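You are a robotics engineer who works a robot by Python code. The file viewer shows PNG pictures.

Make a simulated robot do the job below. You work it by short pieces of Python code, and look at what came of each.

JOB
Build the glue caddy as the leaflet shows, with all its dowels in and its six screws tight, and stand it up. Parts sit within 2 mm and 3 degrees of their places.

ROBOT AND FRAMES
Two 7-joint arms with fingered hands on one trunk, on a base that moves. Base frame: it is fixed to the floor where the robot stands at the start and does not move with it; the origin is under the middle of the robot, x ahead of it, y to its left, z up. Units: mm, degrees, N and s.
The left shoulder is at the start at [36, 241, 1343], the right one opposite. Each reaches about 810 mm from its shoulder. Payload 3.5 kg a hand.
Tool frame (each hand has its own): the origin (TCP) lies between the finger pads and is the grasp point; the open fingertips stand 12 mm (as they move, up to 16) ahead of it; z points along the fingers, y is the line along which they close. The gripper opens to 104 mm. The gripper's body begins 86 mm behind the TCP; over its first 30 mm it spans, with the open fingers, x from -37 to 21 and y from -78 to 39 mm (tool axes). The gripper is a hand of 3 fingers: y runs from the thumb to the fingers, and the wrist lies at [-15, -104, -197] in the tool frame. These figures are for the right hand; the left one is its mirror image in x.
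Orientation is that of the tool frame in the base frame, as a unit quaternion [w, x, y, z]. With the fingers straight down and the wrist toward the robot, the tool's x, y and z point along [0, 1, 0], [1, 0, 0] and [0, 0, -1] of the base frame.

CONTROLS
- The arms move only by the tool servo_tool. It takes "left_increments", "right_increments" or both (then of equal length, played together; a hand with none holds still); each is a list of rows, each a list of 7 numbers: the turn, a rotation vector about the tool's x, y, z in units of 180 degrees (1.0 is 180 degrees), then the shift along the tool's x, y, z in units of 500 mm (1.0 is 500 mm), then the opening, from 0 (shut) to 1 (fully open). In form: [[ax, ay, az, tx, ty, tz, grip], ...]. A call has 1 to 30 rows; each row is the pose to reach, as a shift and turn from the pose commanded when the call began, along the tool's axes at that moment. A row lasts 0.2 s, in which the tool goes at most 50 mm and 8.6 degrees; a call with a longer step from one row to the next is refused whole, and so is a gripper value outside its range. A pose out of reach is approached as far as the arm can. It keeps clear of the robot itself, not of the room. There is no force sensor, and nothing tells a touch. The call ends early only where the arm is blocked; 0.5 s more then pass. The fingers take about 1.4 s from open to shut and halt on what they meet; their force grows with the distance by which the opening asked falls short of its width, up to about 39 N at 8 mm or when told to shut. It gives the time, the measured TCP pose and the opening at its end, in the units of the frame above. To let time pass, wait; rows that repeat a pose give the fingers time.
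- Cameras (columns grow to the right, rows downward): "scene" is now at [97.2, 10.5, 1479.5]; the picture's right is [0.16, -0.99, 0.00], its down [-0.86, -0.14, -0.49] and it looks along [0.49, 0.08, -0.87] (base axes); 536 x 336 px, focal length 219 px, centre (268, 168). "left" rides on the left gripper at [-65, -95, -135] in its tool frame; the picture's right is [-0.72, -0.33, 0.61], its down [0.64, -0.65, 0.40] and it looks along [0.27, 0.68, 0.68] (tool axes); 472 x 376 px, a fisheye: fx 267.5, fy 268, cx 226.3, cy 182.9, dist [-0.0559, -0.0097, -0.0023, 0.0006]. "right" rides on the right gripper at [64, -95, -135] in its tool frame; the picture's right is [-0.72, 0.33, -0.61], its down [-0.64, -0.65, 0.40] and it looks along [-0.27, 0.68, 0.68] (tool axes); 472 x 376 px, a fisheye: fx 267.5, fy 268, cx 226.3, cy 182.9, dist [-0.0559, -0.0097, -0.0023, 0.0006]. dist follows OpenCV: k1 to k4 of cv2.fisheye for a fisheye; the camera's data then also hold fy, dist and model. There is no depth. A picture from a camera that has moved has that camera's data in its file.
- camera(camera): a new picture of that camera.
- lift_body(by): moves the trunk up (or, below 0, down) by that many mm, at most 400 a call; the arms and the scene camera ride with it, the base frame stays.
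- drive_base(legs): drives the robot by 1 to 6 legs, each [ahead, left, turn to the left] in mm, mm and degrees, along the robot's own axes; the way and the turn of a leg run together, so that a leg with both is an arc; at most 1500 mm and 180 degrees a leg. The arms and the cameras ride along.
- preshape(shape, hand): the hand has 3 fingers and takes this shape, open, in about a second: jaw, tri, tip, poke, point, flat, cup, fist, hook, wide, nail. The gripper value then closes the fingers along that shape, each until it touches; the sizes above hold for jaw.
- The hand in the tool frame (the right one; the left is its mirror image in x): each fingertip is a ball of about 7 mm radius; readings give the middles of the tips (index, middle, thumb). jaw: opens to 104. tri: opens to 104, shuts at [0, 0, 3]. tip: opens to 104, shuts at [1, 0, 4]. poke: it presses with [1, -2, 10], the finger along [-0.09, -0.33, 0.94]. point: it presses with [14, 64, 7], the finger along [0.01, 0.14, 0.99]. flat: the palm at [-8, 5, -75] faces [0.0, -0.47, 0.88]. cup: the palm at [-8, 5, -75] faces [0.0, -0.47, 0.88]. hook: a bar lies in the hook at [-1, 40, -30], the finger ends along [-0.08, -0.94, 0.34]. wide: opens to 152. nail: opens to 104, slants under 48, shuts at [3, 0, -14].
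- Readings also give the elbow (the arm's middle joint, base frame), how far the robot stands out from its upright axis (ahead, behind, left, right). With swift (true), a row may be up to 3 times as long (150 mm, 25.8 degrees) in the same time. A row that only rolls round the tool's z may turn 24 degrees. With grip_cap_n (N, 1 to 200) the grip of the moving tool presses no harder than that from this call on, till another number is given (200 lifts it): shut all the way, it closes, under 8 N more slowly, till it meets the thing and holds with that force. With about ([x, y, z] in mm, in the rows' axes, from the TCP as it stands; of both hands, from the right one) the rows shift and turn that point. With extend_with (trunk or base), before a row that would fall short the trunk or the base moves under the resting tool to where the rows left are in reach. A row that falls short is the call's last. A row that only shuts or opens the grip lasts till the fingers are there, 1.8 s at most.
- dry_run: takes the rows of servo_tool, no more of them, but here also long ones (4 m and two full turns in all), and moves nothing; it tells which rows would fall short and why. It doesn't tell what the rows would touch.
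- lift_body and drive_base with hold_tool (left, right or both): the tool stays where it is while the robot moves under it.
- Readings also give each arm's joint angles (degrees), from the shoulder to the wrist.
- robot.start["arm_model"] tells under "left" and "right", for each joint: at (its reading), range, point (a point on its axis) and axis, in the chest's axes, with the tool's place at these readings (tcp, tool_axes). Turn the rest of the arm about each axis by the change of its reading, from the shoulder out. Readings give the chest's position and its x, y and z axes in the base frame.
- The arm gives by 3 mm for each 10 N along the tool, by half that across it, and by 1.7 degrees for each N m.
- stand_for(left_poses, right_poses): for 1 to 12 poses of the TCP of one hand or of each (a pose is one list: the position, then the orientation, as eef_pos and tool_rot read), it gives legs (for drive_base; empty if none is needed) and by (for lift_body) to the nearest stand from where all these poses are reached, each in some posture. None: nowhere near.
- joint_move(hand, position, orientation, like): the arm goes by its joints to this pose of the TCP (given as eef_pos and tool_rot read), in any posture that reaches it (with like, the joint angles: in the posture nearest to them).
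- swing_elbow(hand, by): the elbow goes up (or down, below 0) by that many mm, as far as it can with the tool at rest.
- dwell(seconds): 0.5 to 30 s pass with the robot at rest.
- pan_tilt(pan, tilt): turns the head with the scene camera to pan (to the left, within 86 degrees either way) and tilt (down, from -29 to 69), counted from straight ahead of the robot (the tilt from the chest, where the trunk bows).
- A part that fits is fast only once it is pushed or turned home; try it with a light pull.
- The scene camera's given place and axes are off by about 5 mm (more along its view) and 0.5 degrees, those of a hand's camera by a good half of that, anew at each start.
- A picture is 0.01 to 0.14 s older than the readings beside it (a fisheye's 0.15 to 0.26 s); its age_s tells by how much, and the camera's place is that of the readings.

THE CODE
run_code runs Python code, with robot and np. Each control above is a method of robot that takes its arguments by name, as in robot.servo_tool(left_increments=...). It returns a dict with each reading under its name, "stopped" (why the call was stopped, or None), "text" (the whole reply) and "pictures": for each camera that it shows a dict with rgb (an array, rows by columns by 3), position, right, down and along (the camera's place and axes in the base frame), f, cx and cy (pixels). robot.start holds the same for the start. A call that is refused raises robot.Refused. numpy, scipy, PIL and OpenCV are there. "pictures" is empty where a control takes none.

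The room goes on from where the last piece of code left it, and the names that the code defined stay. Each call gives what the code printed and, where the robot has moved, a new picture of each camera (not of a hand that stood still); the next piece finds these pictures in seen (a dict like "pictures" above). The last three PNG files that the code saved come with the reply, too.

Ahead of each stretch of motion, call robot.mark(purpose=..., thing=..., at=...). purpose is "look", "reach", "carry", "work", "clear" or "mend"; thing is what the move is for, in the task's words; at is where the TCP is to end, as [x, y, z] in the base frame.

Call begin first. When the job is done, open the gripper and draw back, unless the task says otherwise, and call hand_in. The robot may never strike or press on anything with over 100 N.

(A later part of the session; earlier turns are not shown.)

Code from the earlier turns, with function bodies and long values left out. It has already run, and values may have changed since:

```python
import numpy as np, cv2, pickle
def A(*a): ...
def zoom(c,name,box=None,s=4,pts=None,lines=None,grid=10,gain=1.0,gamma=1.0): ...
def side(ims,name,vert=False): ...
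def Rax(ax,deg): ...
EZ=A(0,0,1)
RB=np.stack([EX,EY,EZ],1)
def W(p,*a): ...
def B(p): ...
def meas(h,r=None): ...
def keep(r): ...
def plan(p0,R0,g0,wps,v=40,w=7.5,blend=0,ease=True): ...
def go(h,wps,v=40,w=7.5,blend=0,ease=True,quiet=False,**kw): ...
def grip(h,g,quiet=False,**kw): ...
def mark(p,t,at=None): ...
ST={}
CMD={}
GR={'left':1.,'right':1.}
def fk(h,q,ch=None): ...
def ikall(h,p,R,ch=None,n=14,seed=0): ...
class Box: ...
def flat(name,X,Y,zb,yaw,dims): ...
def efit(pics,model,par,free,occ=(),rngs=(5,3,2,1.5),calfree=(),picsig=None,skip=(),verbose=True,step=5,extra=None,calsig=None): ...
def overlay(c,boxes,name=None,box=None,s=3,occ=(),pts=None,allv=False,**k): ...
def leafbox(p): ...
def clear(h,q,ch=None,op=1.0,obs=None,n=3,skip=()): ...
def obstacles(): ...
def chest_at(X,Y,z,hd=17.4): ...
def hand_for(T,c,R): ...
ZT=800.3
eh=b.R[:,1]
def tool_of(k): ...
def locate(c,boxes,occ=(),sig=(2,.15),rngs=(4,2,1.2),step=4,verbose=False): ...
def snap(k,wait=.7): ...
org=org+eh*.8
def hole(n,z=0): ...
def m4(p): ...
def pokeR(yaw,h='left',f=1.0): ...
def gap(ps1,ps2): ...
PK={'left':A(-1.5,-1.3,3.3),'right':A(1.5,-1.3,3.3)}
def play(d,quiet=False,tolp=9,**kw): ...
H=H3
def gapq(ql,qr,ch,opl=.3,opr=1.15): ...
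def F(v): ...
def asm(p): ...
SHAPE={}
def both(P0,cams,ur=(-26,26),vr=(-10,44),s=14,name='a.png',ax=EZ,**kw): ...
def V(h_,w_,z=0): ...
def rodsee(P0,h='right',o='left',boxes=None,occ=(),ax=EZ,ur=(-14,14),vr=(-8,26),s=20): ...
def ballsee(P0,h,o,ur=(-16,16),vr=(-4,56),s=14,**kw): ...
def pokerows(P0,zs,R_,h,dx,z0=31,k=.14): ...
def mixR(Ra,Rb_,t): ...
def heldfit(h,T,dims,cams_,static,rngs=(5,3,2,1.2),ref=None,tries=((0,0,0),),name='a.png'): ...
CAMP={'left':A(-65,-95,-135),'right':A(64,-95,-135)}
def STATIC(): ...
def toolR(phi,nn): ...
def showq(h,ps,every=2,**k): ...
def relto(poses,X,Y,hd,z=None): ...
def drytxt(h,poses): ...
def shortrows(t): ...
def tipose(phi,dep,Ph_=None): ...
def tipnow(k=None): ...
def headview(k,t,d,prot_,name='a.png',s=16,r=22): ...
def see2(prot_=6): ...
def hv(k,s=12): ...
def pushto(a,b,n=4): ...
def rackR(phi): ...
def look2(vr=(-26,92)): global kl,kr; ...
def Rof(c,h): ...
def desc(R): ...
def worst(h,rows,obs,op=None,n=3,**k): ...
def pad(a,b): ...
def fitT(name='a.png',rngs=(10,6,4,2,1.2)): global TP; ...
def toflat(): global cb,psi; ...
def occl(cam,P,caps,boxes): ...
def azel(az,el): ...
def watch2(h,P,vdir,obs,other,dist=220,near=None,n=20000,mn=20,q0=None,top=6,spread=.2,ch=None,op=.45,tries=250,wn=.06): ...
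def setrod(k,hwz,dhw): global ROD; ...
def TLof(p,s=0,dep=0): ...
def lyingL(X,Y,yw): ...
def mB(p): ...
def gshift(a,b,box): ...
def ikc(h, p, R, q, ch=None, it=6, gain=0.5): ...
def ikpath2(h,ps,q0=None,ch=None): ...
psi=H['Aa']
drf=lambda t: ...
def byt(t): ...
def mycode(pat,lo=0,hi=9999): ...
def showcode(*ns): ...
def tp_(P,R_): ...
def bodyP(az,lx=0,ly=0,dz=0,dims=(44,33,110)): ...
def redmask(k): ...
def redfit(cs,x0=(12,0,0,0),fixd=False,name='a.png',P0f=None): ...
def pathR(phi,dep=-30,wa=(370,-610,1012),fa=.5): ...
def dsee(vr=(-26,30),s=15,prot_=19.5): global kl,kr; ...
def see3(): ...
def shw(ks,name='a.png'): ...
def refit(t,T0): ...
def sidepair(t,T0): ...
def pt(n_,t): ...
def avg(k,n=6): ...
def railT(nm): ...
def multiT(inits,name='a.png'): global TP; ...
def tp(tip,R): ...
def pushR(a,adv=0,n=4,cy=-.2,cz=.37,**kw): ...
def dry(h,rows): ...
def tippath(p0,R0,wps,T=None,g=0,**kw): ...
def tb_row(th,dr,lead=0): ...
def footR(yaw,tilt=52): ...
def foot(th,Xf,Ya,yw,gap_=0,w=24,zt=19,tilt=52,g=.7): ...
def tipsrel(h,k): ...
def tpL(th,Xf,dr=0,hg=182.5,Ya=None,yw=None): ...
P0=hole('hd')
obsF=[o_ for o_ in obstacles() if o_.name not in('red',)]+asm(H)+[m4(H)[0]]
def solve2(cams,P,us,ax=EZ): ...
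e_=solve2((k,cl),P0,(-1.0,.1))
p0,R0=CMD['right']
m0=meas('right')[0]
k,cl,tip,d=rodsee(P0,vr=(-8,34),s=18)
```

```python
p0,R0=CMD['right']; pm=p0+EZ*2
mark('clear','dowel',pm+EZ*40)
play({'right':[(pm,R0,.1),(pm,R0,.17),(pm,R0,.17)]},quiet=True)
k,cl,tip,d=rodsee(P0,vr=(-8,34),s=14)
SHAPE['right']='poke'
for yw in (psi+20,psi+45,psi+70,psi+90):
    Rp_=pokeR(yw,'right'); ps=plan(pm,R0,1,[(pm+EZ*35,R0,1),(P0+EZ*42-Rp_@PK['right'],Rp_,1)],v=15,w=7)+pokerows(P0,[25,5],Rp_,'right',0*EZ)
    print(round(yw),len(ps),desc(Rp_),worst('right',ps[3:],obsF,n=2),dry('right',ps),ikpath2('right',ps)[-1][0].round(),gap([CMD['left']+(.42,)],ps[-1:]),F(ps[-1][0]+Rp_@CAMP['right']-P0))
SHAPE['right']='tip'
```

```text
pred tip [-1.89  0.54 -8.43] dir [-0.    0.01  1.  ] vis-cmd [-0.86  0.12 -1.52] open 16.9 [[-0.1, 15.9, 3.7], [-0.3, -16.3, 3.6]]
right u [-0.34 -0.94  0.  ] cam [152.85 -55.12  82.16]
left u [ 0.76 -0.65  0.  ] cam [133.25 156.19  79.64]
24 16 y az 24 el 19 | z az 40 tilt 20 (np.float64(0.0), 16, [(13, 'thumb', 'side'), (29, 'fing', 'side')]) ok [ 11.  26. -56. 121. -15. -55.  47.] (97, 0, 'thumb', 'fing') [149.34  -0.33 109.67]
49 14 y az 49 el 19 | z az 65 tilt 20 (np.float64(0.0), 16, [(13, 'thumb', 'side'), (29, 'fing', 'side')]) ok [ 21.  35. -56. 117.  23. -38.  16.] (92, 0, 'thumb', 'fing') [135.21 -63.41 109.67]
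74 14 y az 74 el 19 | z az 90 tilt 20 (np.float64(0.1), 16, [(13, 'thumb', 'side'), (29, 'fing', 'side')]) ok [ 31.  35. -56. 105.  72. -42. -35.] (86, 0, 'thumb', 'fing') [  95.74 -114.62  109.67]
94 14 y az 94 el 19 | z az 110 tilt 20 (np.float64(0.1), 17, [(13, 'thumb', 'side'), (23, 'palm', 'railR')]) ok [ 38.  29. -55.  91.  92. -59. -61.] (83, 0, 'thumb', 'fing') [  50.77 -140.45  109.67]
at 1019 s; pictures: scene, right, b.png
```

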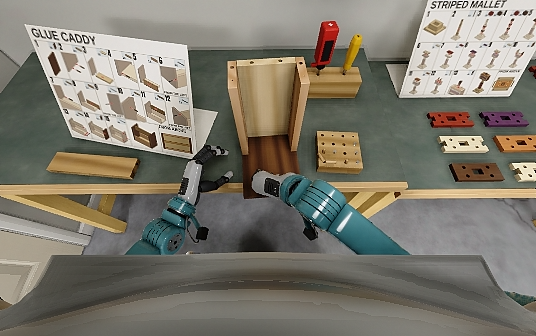

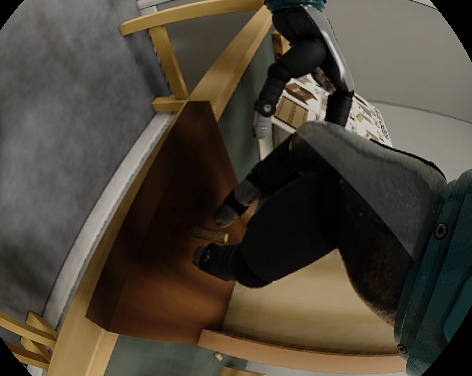

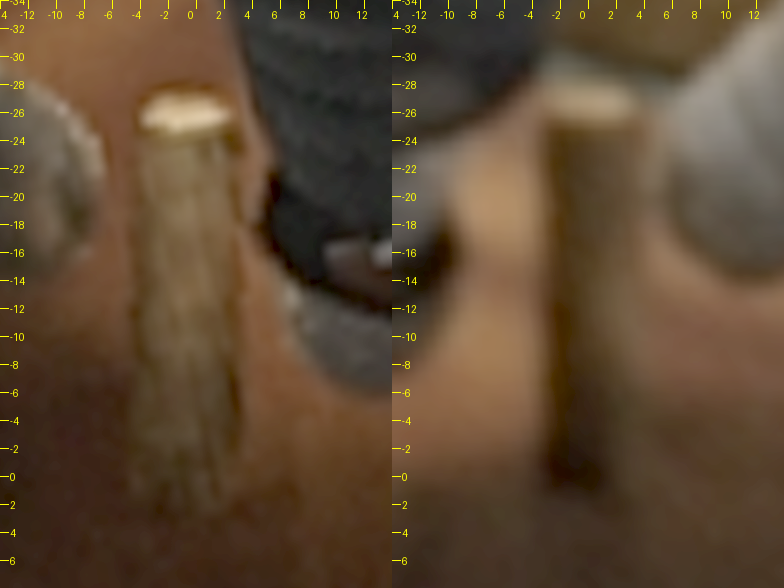

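```python
Rp=pokeR(psi+45,'right'); VOR=tool_of(k)[0]-meas('right')[0]; print(VOR)
ph=P0+EZ*62-Rp@PK['right']-VOR
rows=plan(pm,R0,.17,[(pm-R0[:,2]*20+EZ*8,R0,.17),(ph,Rp,.17)],v=12,w=7,blend=8)
mark('reach','dowel',P0+EZ*33)
play({'right':rows},quiet=True)
keep(robot.preshape(shape='poke',hand='right')); GR['right']=1.; SHAPE['right']='poke'
go('right',[(ph-EZ*22,Rp,1.)],v=8)
k,k2,tn=ballsee(P0,'right','left')
```

```text
[ 0.93 -0.39 -0.08]
right bench [ 297.94 -436.36  860.5 ] off [ 1.46 -1.13 -1.27] ang [-0.04 -0.03  0.17] open 0.0 q [3.0, 13.5, -27.7, 122.3, 31.6, -59.7, -16.5] elbow [ -13. -723.  930.]
t 1025.0 robot bench [ -77.91 -422.85] head 17.1 chest z 1230.0 stopped None
ball [ 0.45  0.66 39.45] nominal [ 0.2   0.86 38.77] vis-cmd [-0.55  0.16 -1.31] tip [2.1, 0.3, 3.2]
right u [-0.42 -0.91  0.  ] cam [130.91 -60.5  142.82]
left u [ 0.76 -0.65  0.  ] cam [133.23 155.83  79.21]
at 1025 s; pictures: scene, right, b.png
```

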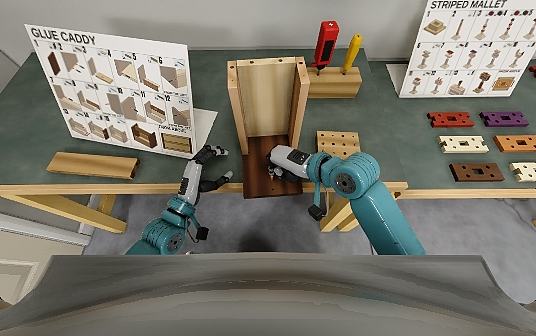

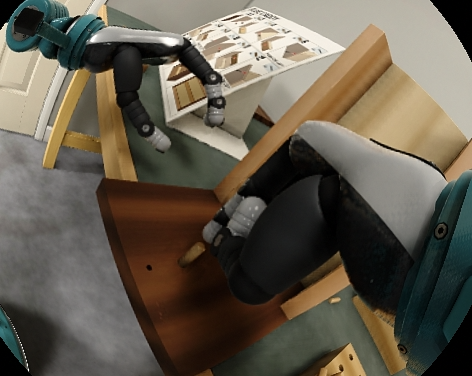

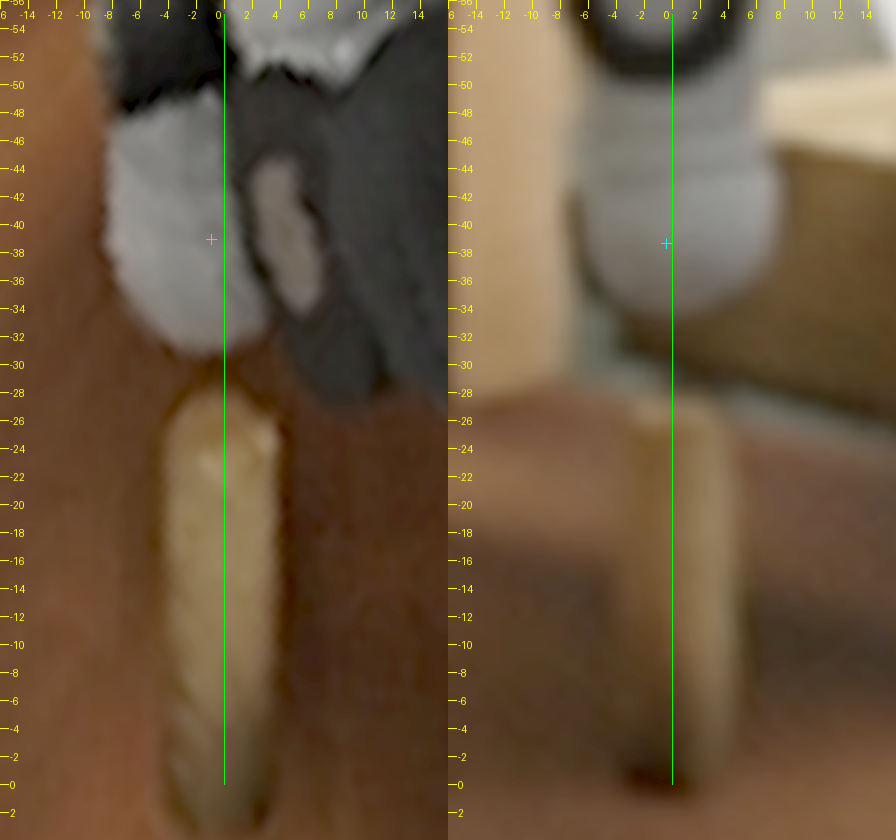

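```python
dx=(CMD['right'][0]+Rp@PK['right']-P0)*A(1,1,0)-solve2((k,k2),P0,(-1.1,-.3))
rows=pokerows(P0,[36,31,26,21,16,11],Rp,'right',dx)
mark('work','dowel',rows[-1][0]-EZ*6)
play({'right':rows},quiet=True,tolp=40); k,k2,tn=ballsee(P0,'right','left',vr=(-4,44)); print(F(meas('right')[0]-CMD['right'][0]))
```

```text
ball [-1.01 -1.12 24.54] nominal [-0.29 -1.2  23.69] vis-cmd [-2.54  1.01 12.67] tip [1.6, 1.2, 3.3]
right u [-0.43 -0.9   0.  ] cam [131.85 -63.2  125.53]
left u [ 0.76 -0.65  0.  ] cam [133.72 156.16  79.53]
[-1.93  0.59 12.11]
at 1027 s; pictures: scene, right, b.png
```

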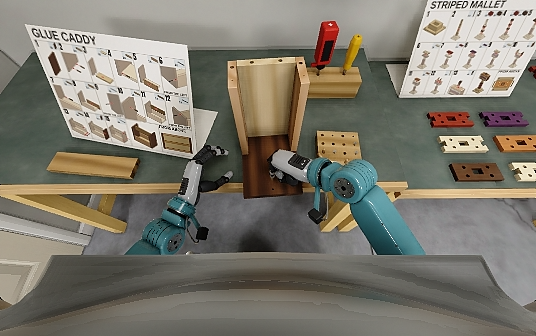

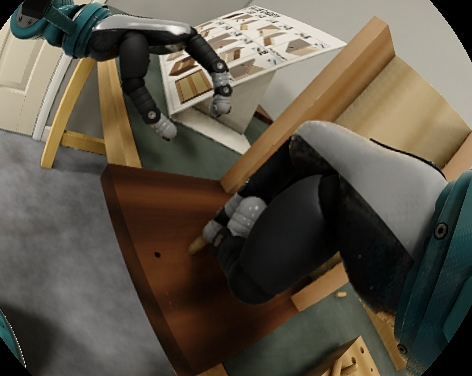

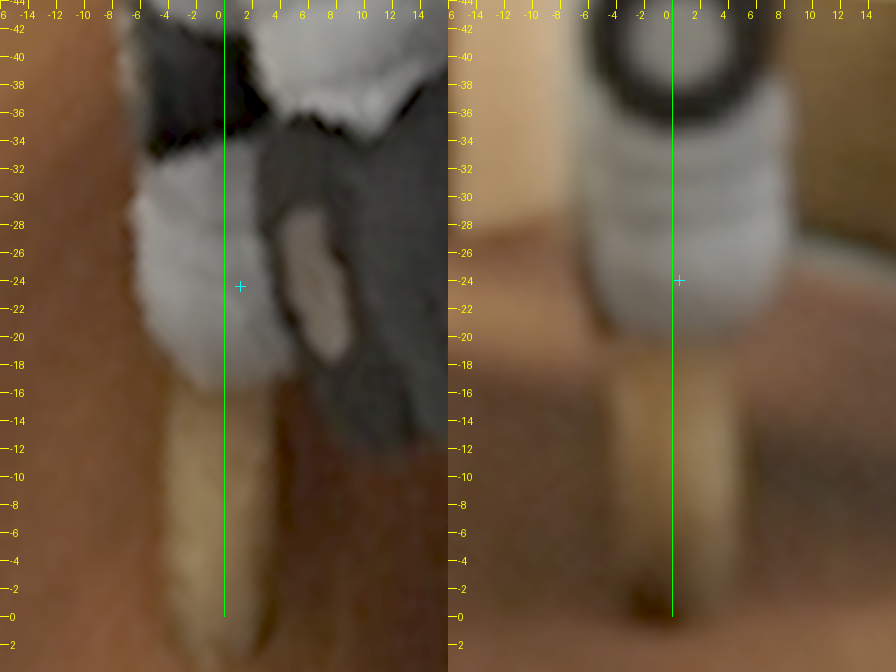

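```python
dx=dx+V(.3,.8,0)
play({'right':pokerows(P0,[8,5],Rp,'right',dx)},quiet=True,tolp=40); k,k2,tn=ballsee(P0,'right','left',vr=(-4,44)); print(F(meas('right')[0]-CMD['right'][0]))
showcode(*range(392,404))
```

```text
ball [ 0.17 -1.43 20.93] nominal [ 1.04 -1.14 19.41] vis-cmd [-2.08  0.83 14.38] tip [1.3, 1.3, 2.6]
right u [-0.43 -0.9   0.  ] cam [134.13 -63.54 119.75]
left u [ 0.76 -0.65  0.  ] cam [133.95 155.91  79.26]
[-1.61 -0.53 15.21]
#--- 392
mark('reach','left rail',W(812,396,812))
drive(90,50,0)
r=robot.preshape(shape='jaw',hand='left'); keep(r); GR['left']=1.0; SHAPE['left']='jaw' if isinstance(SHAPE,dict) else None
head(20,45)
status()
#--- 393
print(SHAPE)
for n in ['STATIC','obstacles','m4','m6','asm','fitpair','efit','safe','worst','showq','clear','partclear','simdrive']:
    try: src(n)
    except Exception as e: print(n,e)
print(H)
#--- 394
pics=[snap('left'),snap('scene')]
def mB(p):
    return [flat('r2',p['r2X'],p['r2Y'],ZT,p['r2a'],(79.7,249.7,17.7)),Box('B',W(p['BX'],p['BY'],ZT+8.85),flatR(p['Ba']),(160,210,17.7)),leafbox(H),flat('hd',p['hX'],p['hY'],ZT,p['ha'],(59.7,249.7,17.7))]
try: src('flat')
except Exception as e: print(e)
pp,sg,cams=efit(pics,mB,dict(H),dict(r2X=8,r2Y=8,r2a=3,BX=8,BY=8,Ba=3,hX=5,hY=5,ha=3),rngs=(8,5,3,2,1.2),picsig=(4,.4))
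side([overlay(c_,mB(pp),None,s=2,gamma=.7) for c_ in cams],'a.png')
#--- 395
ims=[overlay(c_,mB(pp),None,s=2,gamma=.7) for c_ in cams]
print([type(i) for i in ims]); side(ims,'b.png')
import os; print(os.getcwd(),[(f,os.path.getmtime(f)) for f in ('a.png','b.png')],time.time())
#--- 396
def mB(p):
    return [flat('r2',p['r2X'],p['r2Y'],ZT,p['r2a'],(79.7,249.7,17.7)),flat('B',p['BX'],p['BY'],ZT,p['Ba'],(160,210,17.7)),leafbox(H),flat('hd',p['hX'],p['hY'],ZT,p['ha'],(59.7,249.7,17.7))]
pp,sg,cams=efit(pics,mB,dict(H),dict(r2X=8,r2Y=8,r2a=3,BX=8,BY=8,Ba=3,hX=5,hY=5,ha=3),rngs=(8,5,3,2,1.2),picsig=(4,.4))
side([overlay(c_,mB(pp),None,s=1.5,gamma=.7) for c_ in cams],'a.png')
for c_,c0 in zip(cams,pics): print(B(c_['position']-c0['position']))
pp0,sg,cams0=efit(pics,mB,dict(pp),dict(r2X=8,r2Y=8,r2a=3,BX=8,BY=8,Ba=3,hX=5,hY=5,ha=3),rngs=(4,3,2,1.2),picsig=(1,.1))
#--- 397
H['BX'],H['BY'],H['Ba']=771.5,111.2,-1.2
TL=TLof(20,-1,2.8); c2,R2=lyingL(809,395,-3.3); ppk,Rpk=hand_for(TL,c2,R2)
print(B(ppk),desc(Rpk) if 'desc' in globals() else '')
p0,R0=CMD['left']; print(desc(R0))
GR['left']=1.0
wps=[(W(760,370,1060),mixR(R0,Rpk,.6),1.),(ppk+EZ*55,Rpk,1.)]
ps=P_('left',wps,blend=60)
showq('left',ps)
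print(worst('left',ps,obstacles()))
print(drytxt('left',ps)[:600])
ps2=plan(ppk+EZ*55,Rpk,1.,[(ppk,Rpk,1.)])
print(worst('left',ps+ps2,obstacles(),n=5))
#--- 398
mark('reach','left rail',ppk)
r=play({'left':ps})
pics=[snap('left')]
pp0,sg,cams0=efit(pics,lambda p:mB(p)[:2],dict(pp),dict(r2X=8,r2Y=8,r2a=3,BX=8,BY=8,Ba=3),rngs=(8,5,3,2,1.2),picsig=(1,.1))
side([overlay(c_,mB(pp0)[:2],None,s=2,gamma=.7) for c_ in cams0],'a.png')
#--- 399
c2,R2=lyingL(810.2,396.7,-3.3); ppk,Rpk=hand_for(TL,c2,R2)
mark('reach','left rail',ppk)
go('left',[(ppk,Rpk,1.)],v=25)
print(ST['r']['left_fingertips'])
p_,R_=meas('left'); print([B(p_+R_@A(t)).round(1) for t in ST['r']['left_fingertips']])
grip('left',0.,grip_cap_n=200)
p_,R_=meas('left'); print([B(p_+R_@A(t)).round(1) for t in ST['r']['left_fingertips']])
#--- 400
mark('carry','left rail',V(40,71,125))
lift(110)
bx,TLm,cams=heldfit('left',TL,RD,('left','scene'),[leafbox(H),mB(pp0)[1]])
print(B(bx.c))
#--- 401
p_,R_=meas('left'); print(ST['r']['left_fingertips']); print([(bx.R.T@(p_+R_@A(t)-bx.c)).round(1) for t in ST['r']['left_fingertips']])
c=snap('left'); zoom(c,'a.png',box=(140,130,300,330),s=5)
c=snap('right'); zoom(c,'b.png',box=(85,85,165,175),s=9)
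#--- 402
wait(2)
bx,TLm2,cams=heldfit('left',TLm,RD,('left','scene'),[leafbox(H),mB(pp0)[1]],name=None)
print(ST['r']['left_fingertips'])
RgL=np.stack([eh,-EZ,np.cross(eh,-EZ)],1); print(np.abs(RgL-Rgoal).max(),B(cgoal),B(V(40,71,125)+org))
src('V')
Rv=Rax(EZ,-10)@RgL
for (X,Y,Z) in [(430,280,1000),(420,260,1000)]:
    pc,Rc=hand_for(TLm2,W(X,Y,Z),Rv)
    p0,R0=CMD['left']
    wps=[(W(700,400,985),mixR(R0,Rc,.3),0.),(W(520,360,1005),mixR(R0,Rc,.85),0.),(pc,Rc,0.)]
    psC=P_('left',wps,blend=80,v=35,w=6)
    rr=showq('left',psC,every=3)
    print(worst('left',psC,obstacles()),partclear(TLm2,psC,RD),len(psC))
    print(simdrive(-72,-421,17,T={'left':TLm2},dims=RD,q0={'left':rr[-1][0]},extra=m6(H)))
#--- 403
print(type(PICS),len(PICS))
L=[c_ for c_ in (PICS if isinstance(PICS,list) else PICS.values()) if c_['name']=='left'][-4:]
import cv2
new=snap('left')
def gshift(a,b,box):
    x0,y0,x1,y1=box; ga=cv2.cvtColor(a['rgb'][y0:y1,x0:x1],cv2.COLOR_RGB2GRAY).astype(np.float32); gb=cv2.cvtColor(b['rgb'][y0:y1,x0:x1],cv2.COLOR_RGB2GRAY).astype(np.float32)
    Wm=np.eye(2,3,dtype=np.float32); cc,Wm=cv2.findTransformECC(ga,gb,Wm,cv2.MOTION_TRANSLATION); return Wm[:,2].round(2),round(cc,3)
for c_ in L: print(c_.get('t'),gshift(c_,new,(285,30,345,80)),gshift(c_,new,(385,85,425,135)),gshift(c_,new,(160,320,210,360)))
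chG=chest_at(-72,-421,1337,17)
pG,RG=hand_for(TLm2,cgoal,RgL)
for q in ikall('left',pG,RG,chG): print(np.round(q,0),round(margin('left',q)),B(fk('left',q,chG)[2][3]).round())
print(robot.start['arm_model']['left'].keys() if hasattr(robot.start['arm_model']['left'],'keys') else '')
at 1027 s; pictures: scene, b.png
```

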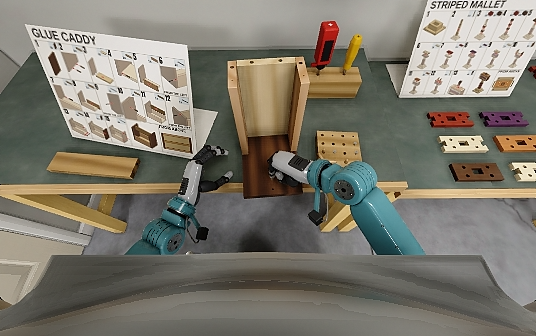

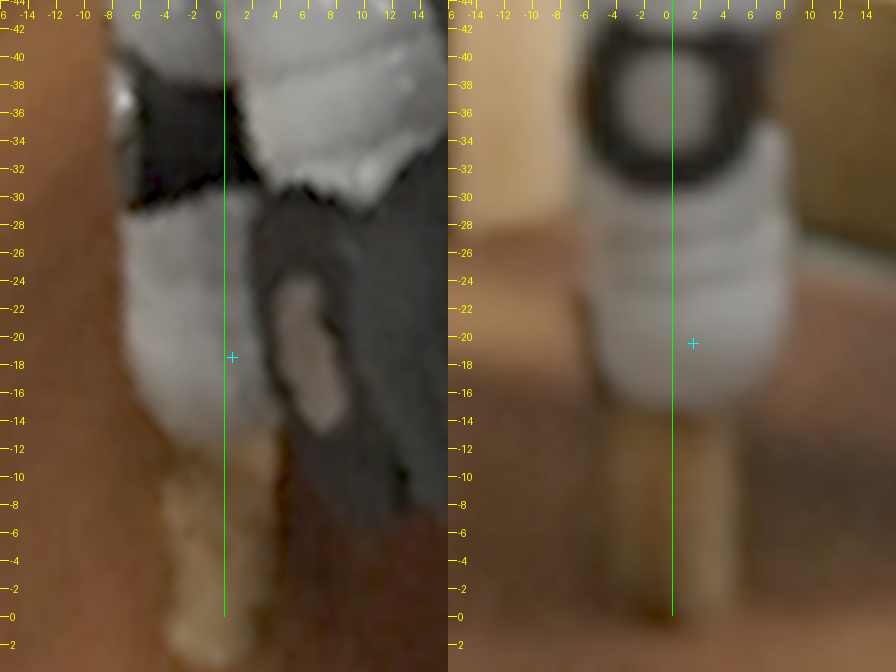

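```python
play({'right':pokerows(P0,[3,1],Rp,'right',dx)},quiet=True,tolp=40); k,k2,tn=ballsee(P0,'right','left',vr=(-4,44)); print(F(meas('right')[0]-CMD['right'][0]))
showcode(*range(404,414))
```

```text
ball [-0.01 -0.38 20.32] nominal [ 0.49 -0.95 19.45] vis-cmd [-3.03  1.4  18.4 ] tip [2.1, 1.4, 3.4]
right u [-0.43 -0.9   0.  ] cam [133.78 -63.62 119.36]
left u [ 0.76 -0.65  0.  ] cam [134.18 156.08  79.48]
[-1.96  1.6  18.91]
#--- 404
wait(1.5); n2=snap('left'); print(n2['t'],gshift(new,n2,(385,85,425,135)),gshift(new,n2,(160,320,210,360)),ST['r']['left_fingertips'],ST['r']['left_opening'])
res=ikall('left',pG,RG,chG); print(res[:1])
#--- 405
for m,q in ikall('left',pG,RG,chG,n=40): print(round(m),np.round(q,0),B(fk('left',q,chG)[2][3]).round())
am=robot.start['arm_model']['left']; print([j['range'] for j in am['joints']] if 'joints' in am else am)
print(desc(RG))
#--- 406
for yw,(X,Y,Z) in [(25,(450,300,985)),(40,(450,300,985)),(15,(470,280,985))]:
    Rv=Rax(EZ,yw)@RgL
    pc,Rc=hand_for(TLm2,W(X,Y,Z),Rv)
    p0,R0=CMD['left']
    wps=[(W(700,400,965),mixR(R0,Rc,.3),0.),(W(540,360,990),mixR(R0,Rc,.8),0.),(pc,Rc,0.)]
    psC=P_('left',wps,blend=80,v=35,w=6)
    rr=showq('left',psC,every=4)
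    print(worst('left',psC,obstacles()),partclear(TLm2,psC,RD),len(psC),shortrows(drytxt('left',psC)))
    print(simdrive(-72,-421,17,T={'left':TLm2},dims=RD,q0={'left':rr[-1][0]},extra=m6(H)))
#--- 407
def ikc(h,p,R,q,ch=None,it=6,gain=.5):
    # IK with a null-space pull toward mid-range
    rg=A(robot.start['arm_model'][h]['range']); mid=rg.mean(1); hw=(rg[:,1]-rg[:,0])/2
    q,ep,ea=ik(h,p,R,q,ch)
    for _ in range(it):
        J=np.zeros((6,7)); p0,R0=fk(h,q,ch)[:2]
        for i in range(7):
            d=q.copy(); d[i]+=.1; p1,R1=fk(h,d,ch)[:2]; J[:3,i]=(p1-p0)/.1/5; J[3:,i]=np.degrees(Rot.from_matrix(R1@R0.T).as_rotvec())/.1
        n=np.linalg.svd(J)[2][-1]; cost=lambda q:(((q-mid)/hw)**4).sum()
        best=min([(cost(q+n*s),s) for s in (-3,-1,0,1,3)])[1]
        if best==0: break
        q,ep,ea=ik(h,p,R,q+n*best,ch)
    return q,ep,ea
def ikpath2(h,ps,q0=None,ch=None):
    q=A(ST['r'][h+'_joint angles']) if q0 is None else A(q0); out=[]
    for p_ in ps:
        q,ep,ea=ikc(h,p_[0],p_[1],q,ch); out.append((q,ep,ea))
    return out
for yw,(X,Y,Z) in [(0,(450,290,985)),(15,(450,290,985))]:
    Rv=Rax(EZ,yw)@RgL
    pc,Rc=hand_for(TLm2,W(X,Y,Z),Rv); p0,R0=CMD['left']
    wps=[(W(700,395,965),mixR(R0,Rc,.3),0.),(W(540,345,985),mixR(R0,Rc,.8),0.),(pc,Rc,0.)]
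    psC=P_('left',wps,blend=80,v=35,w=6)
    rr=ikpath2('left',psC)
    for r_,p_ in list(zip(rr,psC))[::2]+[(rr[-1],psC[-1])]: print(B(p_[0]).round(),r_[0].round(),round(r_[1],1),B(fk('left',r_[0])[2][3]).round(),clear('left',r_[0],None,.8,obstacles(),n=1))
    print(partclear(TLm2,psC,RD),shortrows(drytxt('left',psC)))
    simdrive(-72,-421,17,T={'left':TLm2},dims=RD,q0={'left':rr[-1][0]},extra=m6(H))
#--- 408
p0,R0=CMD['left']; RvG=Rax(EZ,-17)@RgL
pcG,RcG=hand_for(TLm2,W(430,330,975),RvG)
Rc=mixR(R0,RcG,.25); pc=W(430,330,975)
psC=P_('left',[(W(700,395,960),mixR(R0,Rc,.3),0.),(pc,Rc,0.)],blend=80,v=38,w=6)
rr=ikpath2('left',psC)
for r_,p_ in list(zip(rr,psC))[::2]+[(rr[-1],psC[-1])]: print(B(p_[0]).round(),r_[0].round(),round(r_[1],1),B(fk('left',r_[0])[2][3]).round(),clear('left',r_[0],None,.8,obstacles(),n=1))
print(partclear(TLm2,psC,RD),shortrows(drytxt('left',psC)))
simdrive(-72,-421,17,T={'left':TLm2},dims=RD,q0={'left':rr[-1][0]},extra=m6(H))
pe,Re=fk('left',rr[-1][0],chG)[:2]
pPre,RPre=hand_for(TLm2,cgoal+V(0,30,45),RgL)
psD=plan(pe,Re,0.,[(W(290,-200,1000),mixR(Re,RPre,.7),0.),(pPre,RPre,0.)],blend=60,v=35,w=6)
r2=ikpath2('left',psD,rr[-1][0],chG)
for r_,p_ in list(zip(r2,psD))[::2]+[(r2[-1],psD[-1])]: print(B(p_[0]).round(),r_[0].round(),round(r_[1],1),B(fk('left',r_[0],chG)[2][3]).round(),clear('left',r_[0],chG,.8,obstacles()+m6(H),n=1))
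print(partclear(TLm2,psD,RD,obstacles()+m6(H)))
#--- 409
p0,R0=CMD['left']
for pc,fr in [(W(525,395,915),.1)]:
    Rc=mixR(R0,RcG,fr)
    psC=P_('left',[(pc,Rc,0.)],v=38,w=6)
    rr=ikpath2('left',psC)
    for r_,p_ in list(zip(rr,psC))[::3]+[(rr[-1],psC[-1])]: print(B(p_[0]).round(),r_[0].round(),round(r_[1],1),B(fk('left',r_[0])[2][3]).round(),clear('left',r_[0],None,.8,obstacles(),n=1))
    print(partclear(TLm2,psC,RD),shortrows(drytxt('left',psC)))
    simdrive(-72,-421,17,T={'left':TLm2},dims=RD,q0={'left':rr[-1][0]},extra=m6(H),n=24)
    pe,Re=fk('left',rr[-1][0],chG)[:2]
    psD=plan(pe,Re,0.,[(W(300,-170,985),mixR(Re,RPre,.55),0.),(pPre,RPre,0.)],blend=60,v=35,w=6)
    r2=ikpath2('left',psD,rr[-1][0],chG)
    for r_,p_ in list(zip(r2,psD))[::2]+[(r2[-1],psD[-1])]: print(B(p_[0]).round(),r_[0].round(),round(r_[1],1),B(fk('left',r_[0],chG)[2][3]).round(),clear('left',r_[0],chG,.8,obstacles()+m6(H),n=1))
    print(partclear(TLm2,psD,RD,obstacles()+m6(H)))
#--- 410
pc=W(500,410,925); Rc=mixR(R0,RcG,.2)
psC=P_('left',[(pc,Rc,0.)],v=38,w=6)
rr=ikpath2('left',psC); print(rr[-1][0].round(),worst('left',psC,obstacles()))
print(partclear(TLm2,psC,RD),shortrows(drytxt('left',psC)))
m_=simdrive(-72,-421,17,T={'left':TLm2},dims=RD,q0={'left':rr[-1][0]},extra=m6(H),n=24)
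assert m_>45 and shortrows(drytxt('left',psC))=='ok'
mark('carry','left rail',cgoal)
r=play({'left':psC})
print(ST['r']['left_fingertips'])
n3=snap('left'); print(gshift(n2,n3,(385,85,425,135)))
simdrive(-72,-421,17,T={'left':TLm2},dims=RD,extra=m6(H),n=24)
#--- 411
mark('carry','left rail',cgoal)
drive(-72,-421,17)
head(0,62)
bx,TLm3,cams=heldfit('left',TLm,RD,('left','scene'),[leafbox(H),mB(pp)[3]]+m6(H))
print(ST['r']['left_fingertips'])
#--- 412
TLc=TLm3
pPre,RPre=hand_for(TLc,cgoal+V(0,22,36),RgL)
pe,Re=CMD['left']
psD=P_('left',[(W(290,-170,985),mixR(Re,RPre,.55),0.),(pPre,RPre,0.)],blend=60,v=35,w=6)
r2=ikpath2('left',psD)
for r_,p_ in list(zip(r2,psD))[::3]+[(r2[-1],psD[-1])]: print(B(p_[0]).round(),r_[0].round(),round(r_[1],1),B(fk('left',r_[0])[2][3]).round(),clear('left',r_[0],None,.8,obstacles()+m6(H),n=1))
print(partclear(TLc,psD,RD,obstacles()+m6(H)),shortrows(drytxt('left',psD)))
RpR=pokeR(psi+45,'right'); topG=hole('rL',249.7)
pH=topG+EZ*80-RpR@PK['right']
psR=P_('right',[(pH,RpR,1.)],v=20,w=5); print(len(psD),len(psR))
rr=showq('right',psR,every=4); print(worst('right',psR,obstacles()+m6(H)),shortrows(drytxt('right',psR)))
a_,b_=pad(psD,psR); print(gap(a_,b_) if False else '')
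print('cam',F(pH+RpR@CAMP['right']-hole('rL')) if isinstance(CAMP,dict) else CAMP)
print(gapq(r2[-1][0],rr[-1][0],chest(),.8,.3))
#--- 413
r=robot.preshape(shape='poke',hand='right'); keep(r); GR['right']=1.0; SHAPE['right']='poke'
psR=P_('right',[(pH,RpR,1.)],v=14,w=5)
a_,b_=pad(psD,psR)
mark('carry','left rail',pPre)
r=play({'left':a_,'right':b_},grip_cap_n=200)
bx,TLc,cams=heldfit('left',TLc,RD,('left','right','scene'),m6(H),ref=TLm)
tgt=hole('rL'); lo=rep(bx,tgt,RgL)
at 1028 s; pictures: scene, b.png
```

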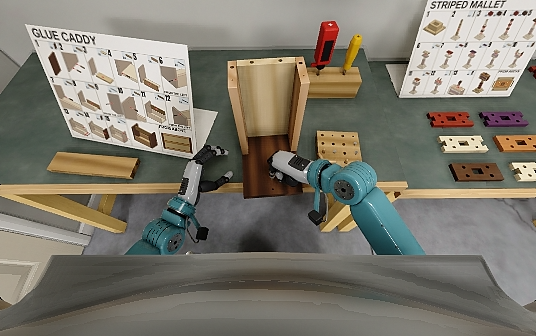

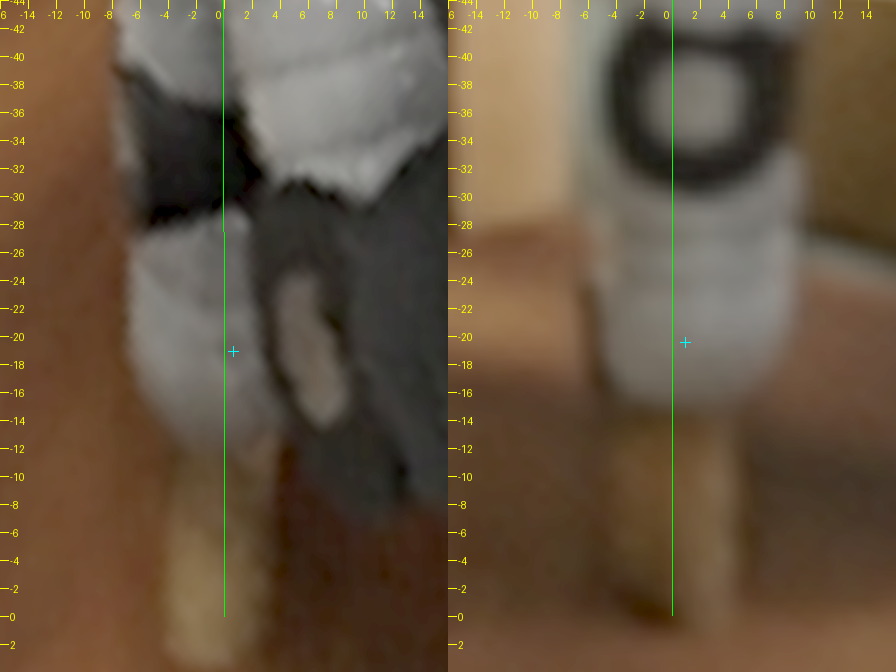

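```python
HD=(59.7,249.7,17.7); TL=TLof(20,-1,2.8)
RgH=np.stack([eh,-EZ,np.cross(eh,-EZ)],1); cgH=org+eh*180+EZ*125; topH=hole('hd',249.7)
c2,R2=lyingL(349,85,-6); ppk,Rpk=hand_for(TL,c2,R2); print(B(ppk),desc(Rpk))
obsF=[o_ for o_ in obstacles() if o_.name not in('red',)]+asm(H)+[m4(H)[0]]
for X,z in ((-78,1230),(-130,1230)):
    ch=chest_at(X,-423,z,17); print('pick',X,z,[(round(m),q.round().tolist(),clear('left',q,ch,.8,[o_ for o_ in obsF if o_.name!='table'],n=1)) for m,q in ikall('left',ppk,Rpk,ch)[:2]])
pG,RG=hand_for(TL,cgH,RgH); print(B(pG),desc(RG))
for X,Y,hd_,z in ((-78,-423,17,1337),(-130,-423,17,1337),(-78,-423,17,1280),(-130,-423,17,1280)):
    ch=chest_at(X,Y,z,hd_); sl=ikall('left',pG,RG,ch)[:1]
    print(X,z,'L',[(round(m),q.round().tolist(),clear('left',q,ch,.8,obsF,n=1),B(fk('left',q,ch)[2][3]).round()) for m,q in sl])
    for yw in (psi+20,psi+45,psi+70):
        RpR=pokeR(yw,'right'); sr=ikall('right',topH-RpR@PK['right'],RpR,ch)[:1]
        print('   R',round(yw),[(round(m),q.round().tolist(),B(fk('right',q,ch)[2][3]).round(),gapq(sl[0][1],q,ch,.6,0)[0]) for m,q in sr])
```

```text
[348.9   84.01 811.95] y az -6 el 0 | z az 84 tilt 20
pick -78 1230 [(41, [17.0, 80.0, -47.0, 103.0, 20.0, -35.0, 47.0], [(19, 'fing', 'leaf')]), (41, [-1.0, 26.0, 23.0, 103.0, 25.0, -63.0, -27.0], [(19, 'fing', 'leaf')])]
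pick -130 1230 [(51, [27.0, 71.0, -47.0, 93.0, 30.0, -38.0, 31.0], [(19, 'fing', 'leaf')]), (51, [6.0, 48.0, -3.0, 93.0, 29.0, -52.0, -2.0], [(19, 'fing', 'leaf')])]
[ 281.37 -431.51  944.3 ] y az 4 el 0 | z az -86 tilt 70
-78 1337 L [(40, [23.0, 39.0, -75.0, 104.0, 121.0, 20.0, -7.0], [(31, 'fing', 'railL')], array([  51.,  -15., 1102.]))]
   R 24 [(8, [24.0, 21.0, -51.0, 136.0, 2.0, -81.0, 40.0], array([  73., -752., 1072.]), (101, 'palm', 'thumb'))]
   R 49 [(14, [28.0, 30.0, -45.0, 130.0, 36.0, -64.0, 17.0], array([  89., -800., 1101.]), (104, 'palm', 'thumb'))]
   R 74 [(28, [34.0, 29.0, -40.0, 116.0, 70.0, -65.0, -19.0], array([ 113., -795., 1114.]), (106, 'palm', 'fing'))]
-130 1337 L [(48, [9.0, 26.0, -45.0, 96.0, 42.0, -9.0, 58.0], [(31, 'fing', 'railL')], array([ -43.,  -70., 1060.]))]
   R 24 [(17, [29.0, 20.0, -48.0, 127.0, 8.0, -76.0, 38.0], array([  48., -749., 1085.]), (100, 'palm', 'thumb'))]
   R 49 [(25, [32.0, 26.0, -41.0, 119.0, 42.0, -63.0, 9.0], array([  57., -780., 1103.]), (104, 'palm', 'thumb'))]
   R 74 [(41, [35.0, 18.0, -30.0, 103.0, 69.0, -74.0, -30.0], array([  76., -745., 1102.]), (106, 'palm', 'fing'))]
-78 1280 L [(25, [33.0, 45.0, -83.0, 119.0, 137.0, 30.0, -18.0], [(31, 'fing', 'railL')], array([  87.,    9., 1074.]))]
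   R 24 [(1, [27.0, 12.0, -45.0, 143.0, 4.0, -97.0, 33.0], array([ 101., -706., 1010.]), (100, 'palm', 'thumb'))]
   R 49 [(7, [20.0, 1.0, -21.0, 137.0, 31.0, -96.0, -5.0], array([  71., -658.,  994.]), (104, 'palm', 'thumb'))]
   R 74 [(21, [37.0, 23.0, -31.0, 123.0, 69.0, -78.0, -12.0], array([ 138., -768., 1051.]), (106, 'palm', 'fing'))]
-130 1280 L [(33, [7.0, 27.0, -39.0, 111.0, 30.0, -21.0, 69.0], [(31, 'fing', 'railL')], array([ -48.,  -65., 1001.]))]
   R 24 [(11, [34.0, 14.0, -43.0, 133.0, 11.0, -90.0, 34.0], array([  79., -719., 1029.]), (100, 'palm', 'thumb'))]
   R 49 [(18, [36.0, 20.0, -34.0, 126.0, 43.0, -77.0, 10.0], array([  84., -753., 1043.]), (104, 'palm', 'thumb'))]
   R 74 [(34, [43.0, 21.0, -32.0, 110.0, 72.0, -76.0, -19.0], array([ 112., -760., 1069.]), (106, 'palm', 'fing'))]
at 1028 s; pictures: none, as the robot has not moved
```

```python
RpR=pokeR(psi+65,'right'); pH=topH+EZ*80-RpR@PK['right']; UP=EZ*107
up=pokerows(P0,[8,16,28],Rp,'right',dx)
rowsR=up+plan(up[-1][0],Rp,1.,[(up[-1][0]+EZ*40,Rp,1.),(pH-UP,RpR,1.)],v=22,w=4,blend=20)
pl,Rl=CMD['left']
rowsL=[(pl,Rl,.42)]*4+plan(pl,Rl,.42,[(W(290,-210,905),mixR(Rl,Rpk,.45),.6),(W(318,20,905),mixR(Rl,Rpk,.95),.85),(ppk+EZ*50,Rpk,.85)],v=36,w=7.5,blend=50)
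obsH=obsF+[Box('handlebar',W(349,85,809),Rax(EZ,-6)@RB,(60,250,18))]
wl,wr=worst('left',rowsL,obsH),worst('right',rowsR[4:],obsH); a_,b_=pad(rowsL,rowsR); dl,dr=dry('left',rowsL),dry('right',rowsR)
print(len(rowsL),len(rowsR),wl,wr,gap(a_,b_),dl,dr); assert wl[2][0][0]>15 and dl==dr=='ok'
mark('reach','handle bar',ppk)
play({'left':a_[:4],'right':b_[:4]},quiet=True,grip_cap_n=200)
kl=locate(snap('left'),STATIC(),sig=(2.5,.3),rngs=(7,4,2,1.2)); kr=locate(snap('right'),STATIC(),sig=(2.5,.3),rngs=(7,4,2,1.2)); both(P0,(kr,kl),ur=(-14,14),vr=(-6,26),s=18)
```

```text
20 14 (np.float64(0.2), 3, [(37, 'thumb', 'table'), (43, 'fing', 'leaf'), (46, 'thumb', 'side')]) (np.float64(0.1), 13, [(59, 'palm', 'railR'), (67, 'fing', 'railL'), (67, 'thumb', 'side')]) (91, 0, 'thumb', 'fing') ok ok
right u [-0.43 -0.9   0.  ] cam [132.1  -62.36 141.15]
left u [ 0.76 -0.65  0.  ] cam [133.25 156.07  79.68]
at 1029 s; pictures: scene, right, a.png
```

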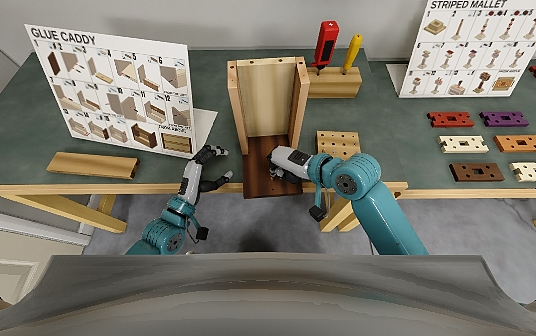

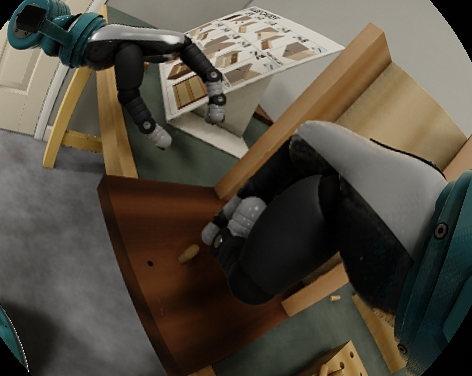

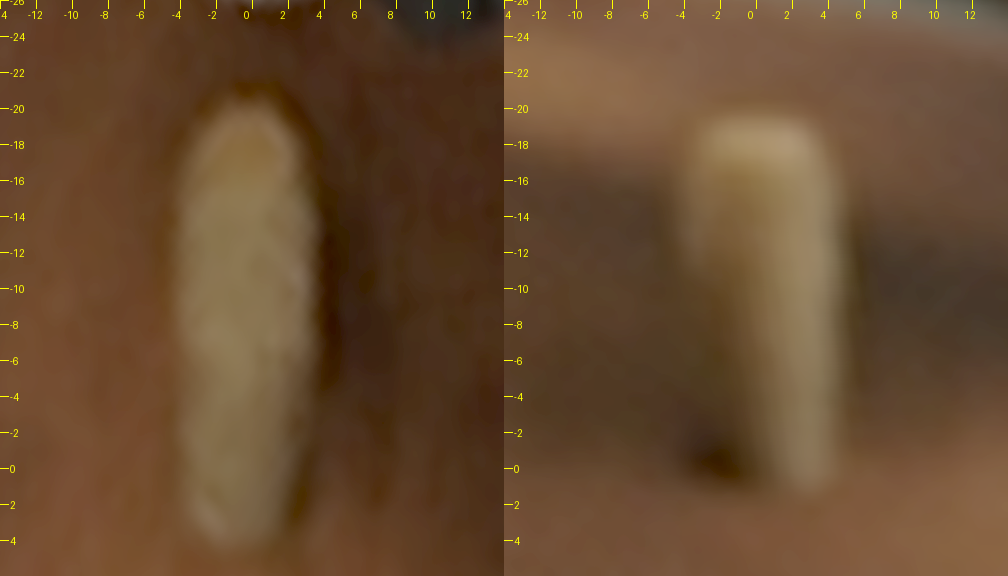

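```python
play({'left':a_[4:],'right':b_[4:]})
def mH(p): return [flat('hd',p['hX'],p['hY'],ZT,p['ha'],HD),leafbox(H)]
pics=[snap('left'),snap('scene')]
H.update(hX=349,hY=85,ha=-6)
pp,sg,cams=efit(pics[:1],lambda p:mH(p)[:1],dict(H),dict(hX=8,hY=8,ha=3),rngs=(8,5,3,2,1.2),picsig=(1,.1))
side([overlay(cams[0],mH(pp),None,s=2,gamma=.7),zoom(pics[1],None,(40,140,160,190),8,gamma=.8)],'a.png')
```

```text
left bench [348.79  82.37 858.7 ] off [-0.1  -1.64 -3.25] ang [-0.01  0.11  0.15] open 89.3 q [-12.0, 60.0, 6.9, 108.8, 33.2, -53.5, 9.7] elbow [ -33.   80. 1081.]
right bench [ 297.94 -436.36 1043.9 ] off [-0.21 -0.89 -0.49] ang [-0.23 -0.09  0.21] open 0.0 q [33.9, 12.4, -22.3, 129.7, 59.7, -92.1, -8.0] elbow [ 138. -718.  977.]
t 1033.0 robot bench [ -77.91 -422.85] head 17.1 chest z 1229.4 stopped None
hX=351.01(1.05) hY=87.22(1.05) ha=-6.06(0.14)
resid [(1153, 104, 0.17)]
at 1033 s; pictures: scene, right, left, a.png
```

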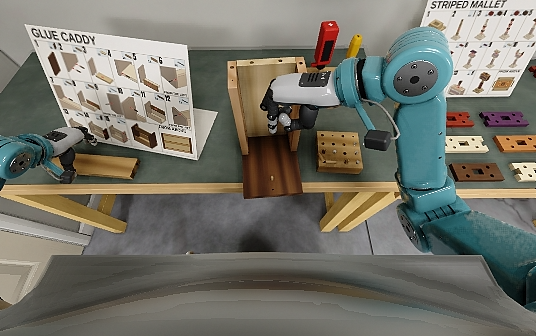

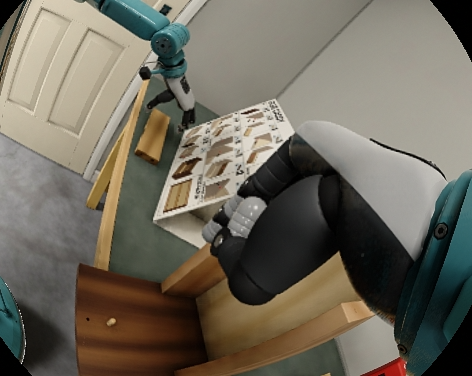

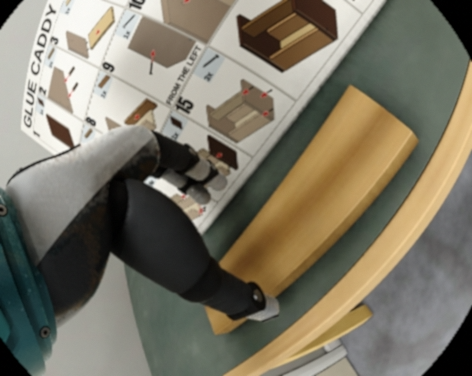

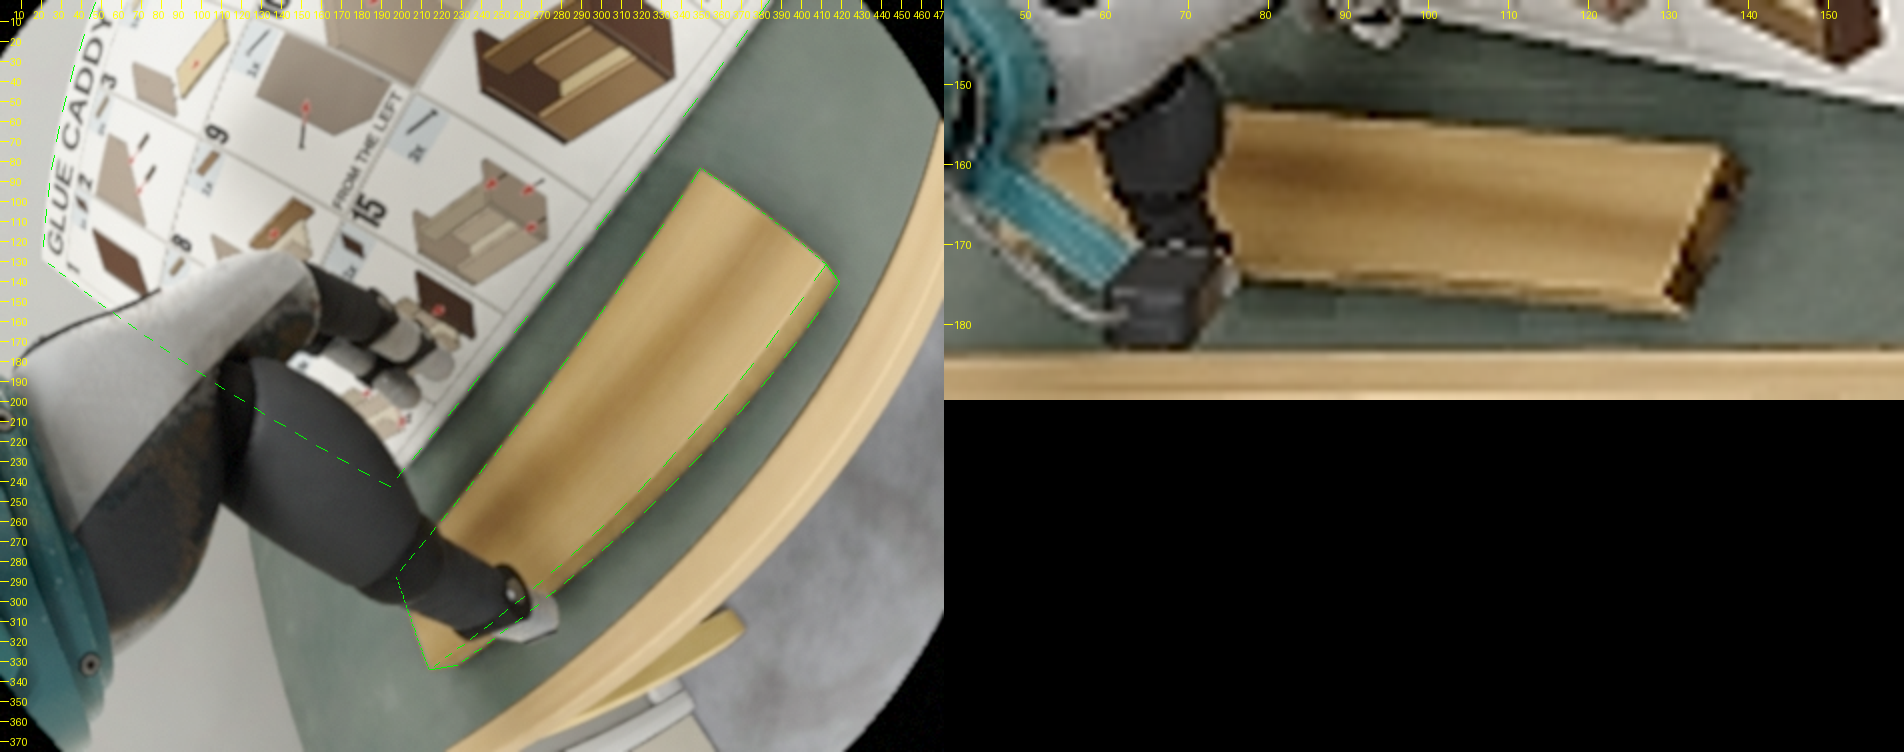

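```python
c2,R2=lyingL(pp['hX'],pp['hY'],pp['ha']); ppk,Rpk=hand_for(TL,c2,R2)
go('left',[(ppk+EZ*.8,Rpk,.8)],v=18)
p_,R_=meas('left'); print([B(p_+R_@A(t)).round(1) for t in ST['r']['left_fingertips']])
grip('left',0.,grip_cap_n=200)
p_,R_=meas('left'); print([B(p_+R_@A(t)).round(1) for t in ST['r']['left_fingertips']],ST['r']['left_fingertips'])
bx,TLm,cams=heldfit('left',TL,HD,('left',),[leafbox(H)]); print(B(bx.c))
```

```text
left bench [350.81  86.13 814.  ] off [-0.09 -0.09  1.25] ang [-0.04 -0.02  0.03] open 82.4 q [-8.5, 55.5, 1.1, 101.7, 29.2, -47.8, 7.7] elbow [ -31.   65. 1055.]
t 1034.3 robot bench [ -77.91 -422.85] head 17.1 chest z 1229.4 stopped None
[array([398.3,  77.1, 808.3]), array([400.5,  92.5, 814.5]), array([300.7,  92.5, 810.7])]
left bench [352.52  84.55 813.6 ] off [ 1.61 -1.68  0.85] ang [-0.04 -0.45  0.12] open 60.0 q [-8.9, 55.3, 1.4, 101.9, 28.9, -47.4, 7.8] elbow [ -34.   67. 1054.]
t 1035.9 robot bench [ -77.91 -422.85] head 17.1 chest z 1229.4 stopped None
[array([388. ,  76.9, 808.5]), array([388.7,  92.3, 814.5]), array([313.8,  89.2, 810. ])] [[-5.5, 36.0, 3.7], [11.0, 35.2, 3.3], [-0.6, -39.0, 3.3]]
score [  0.88 140.  ]
hand in part [-0.87 -0.93 -6.4 ] rot [0.78 1.15 0.65] open 60.0
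[351.92  85.63 807.19]
at 1036 s; pictures: scene, left, a.png
```

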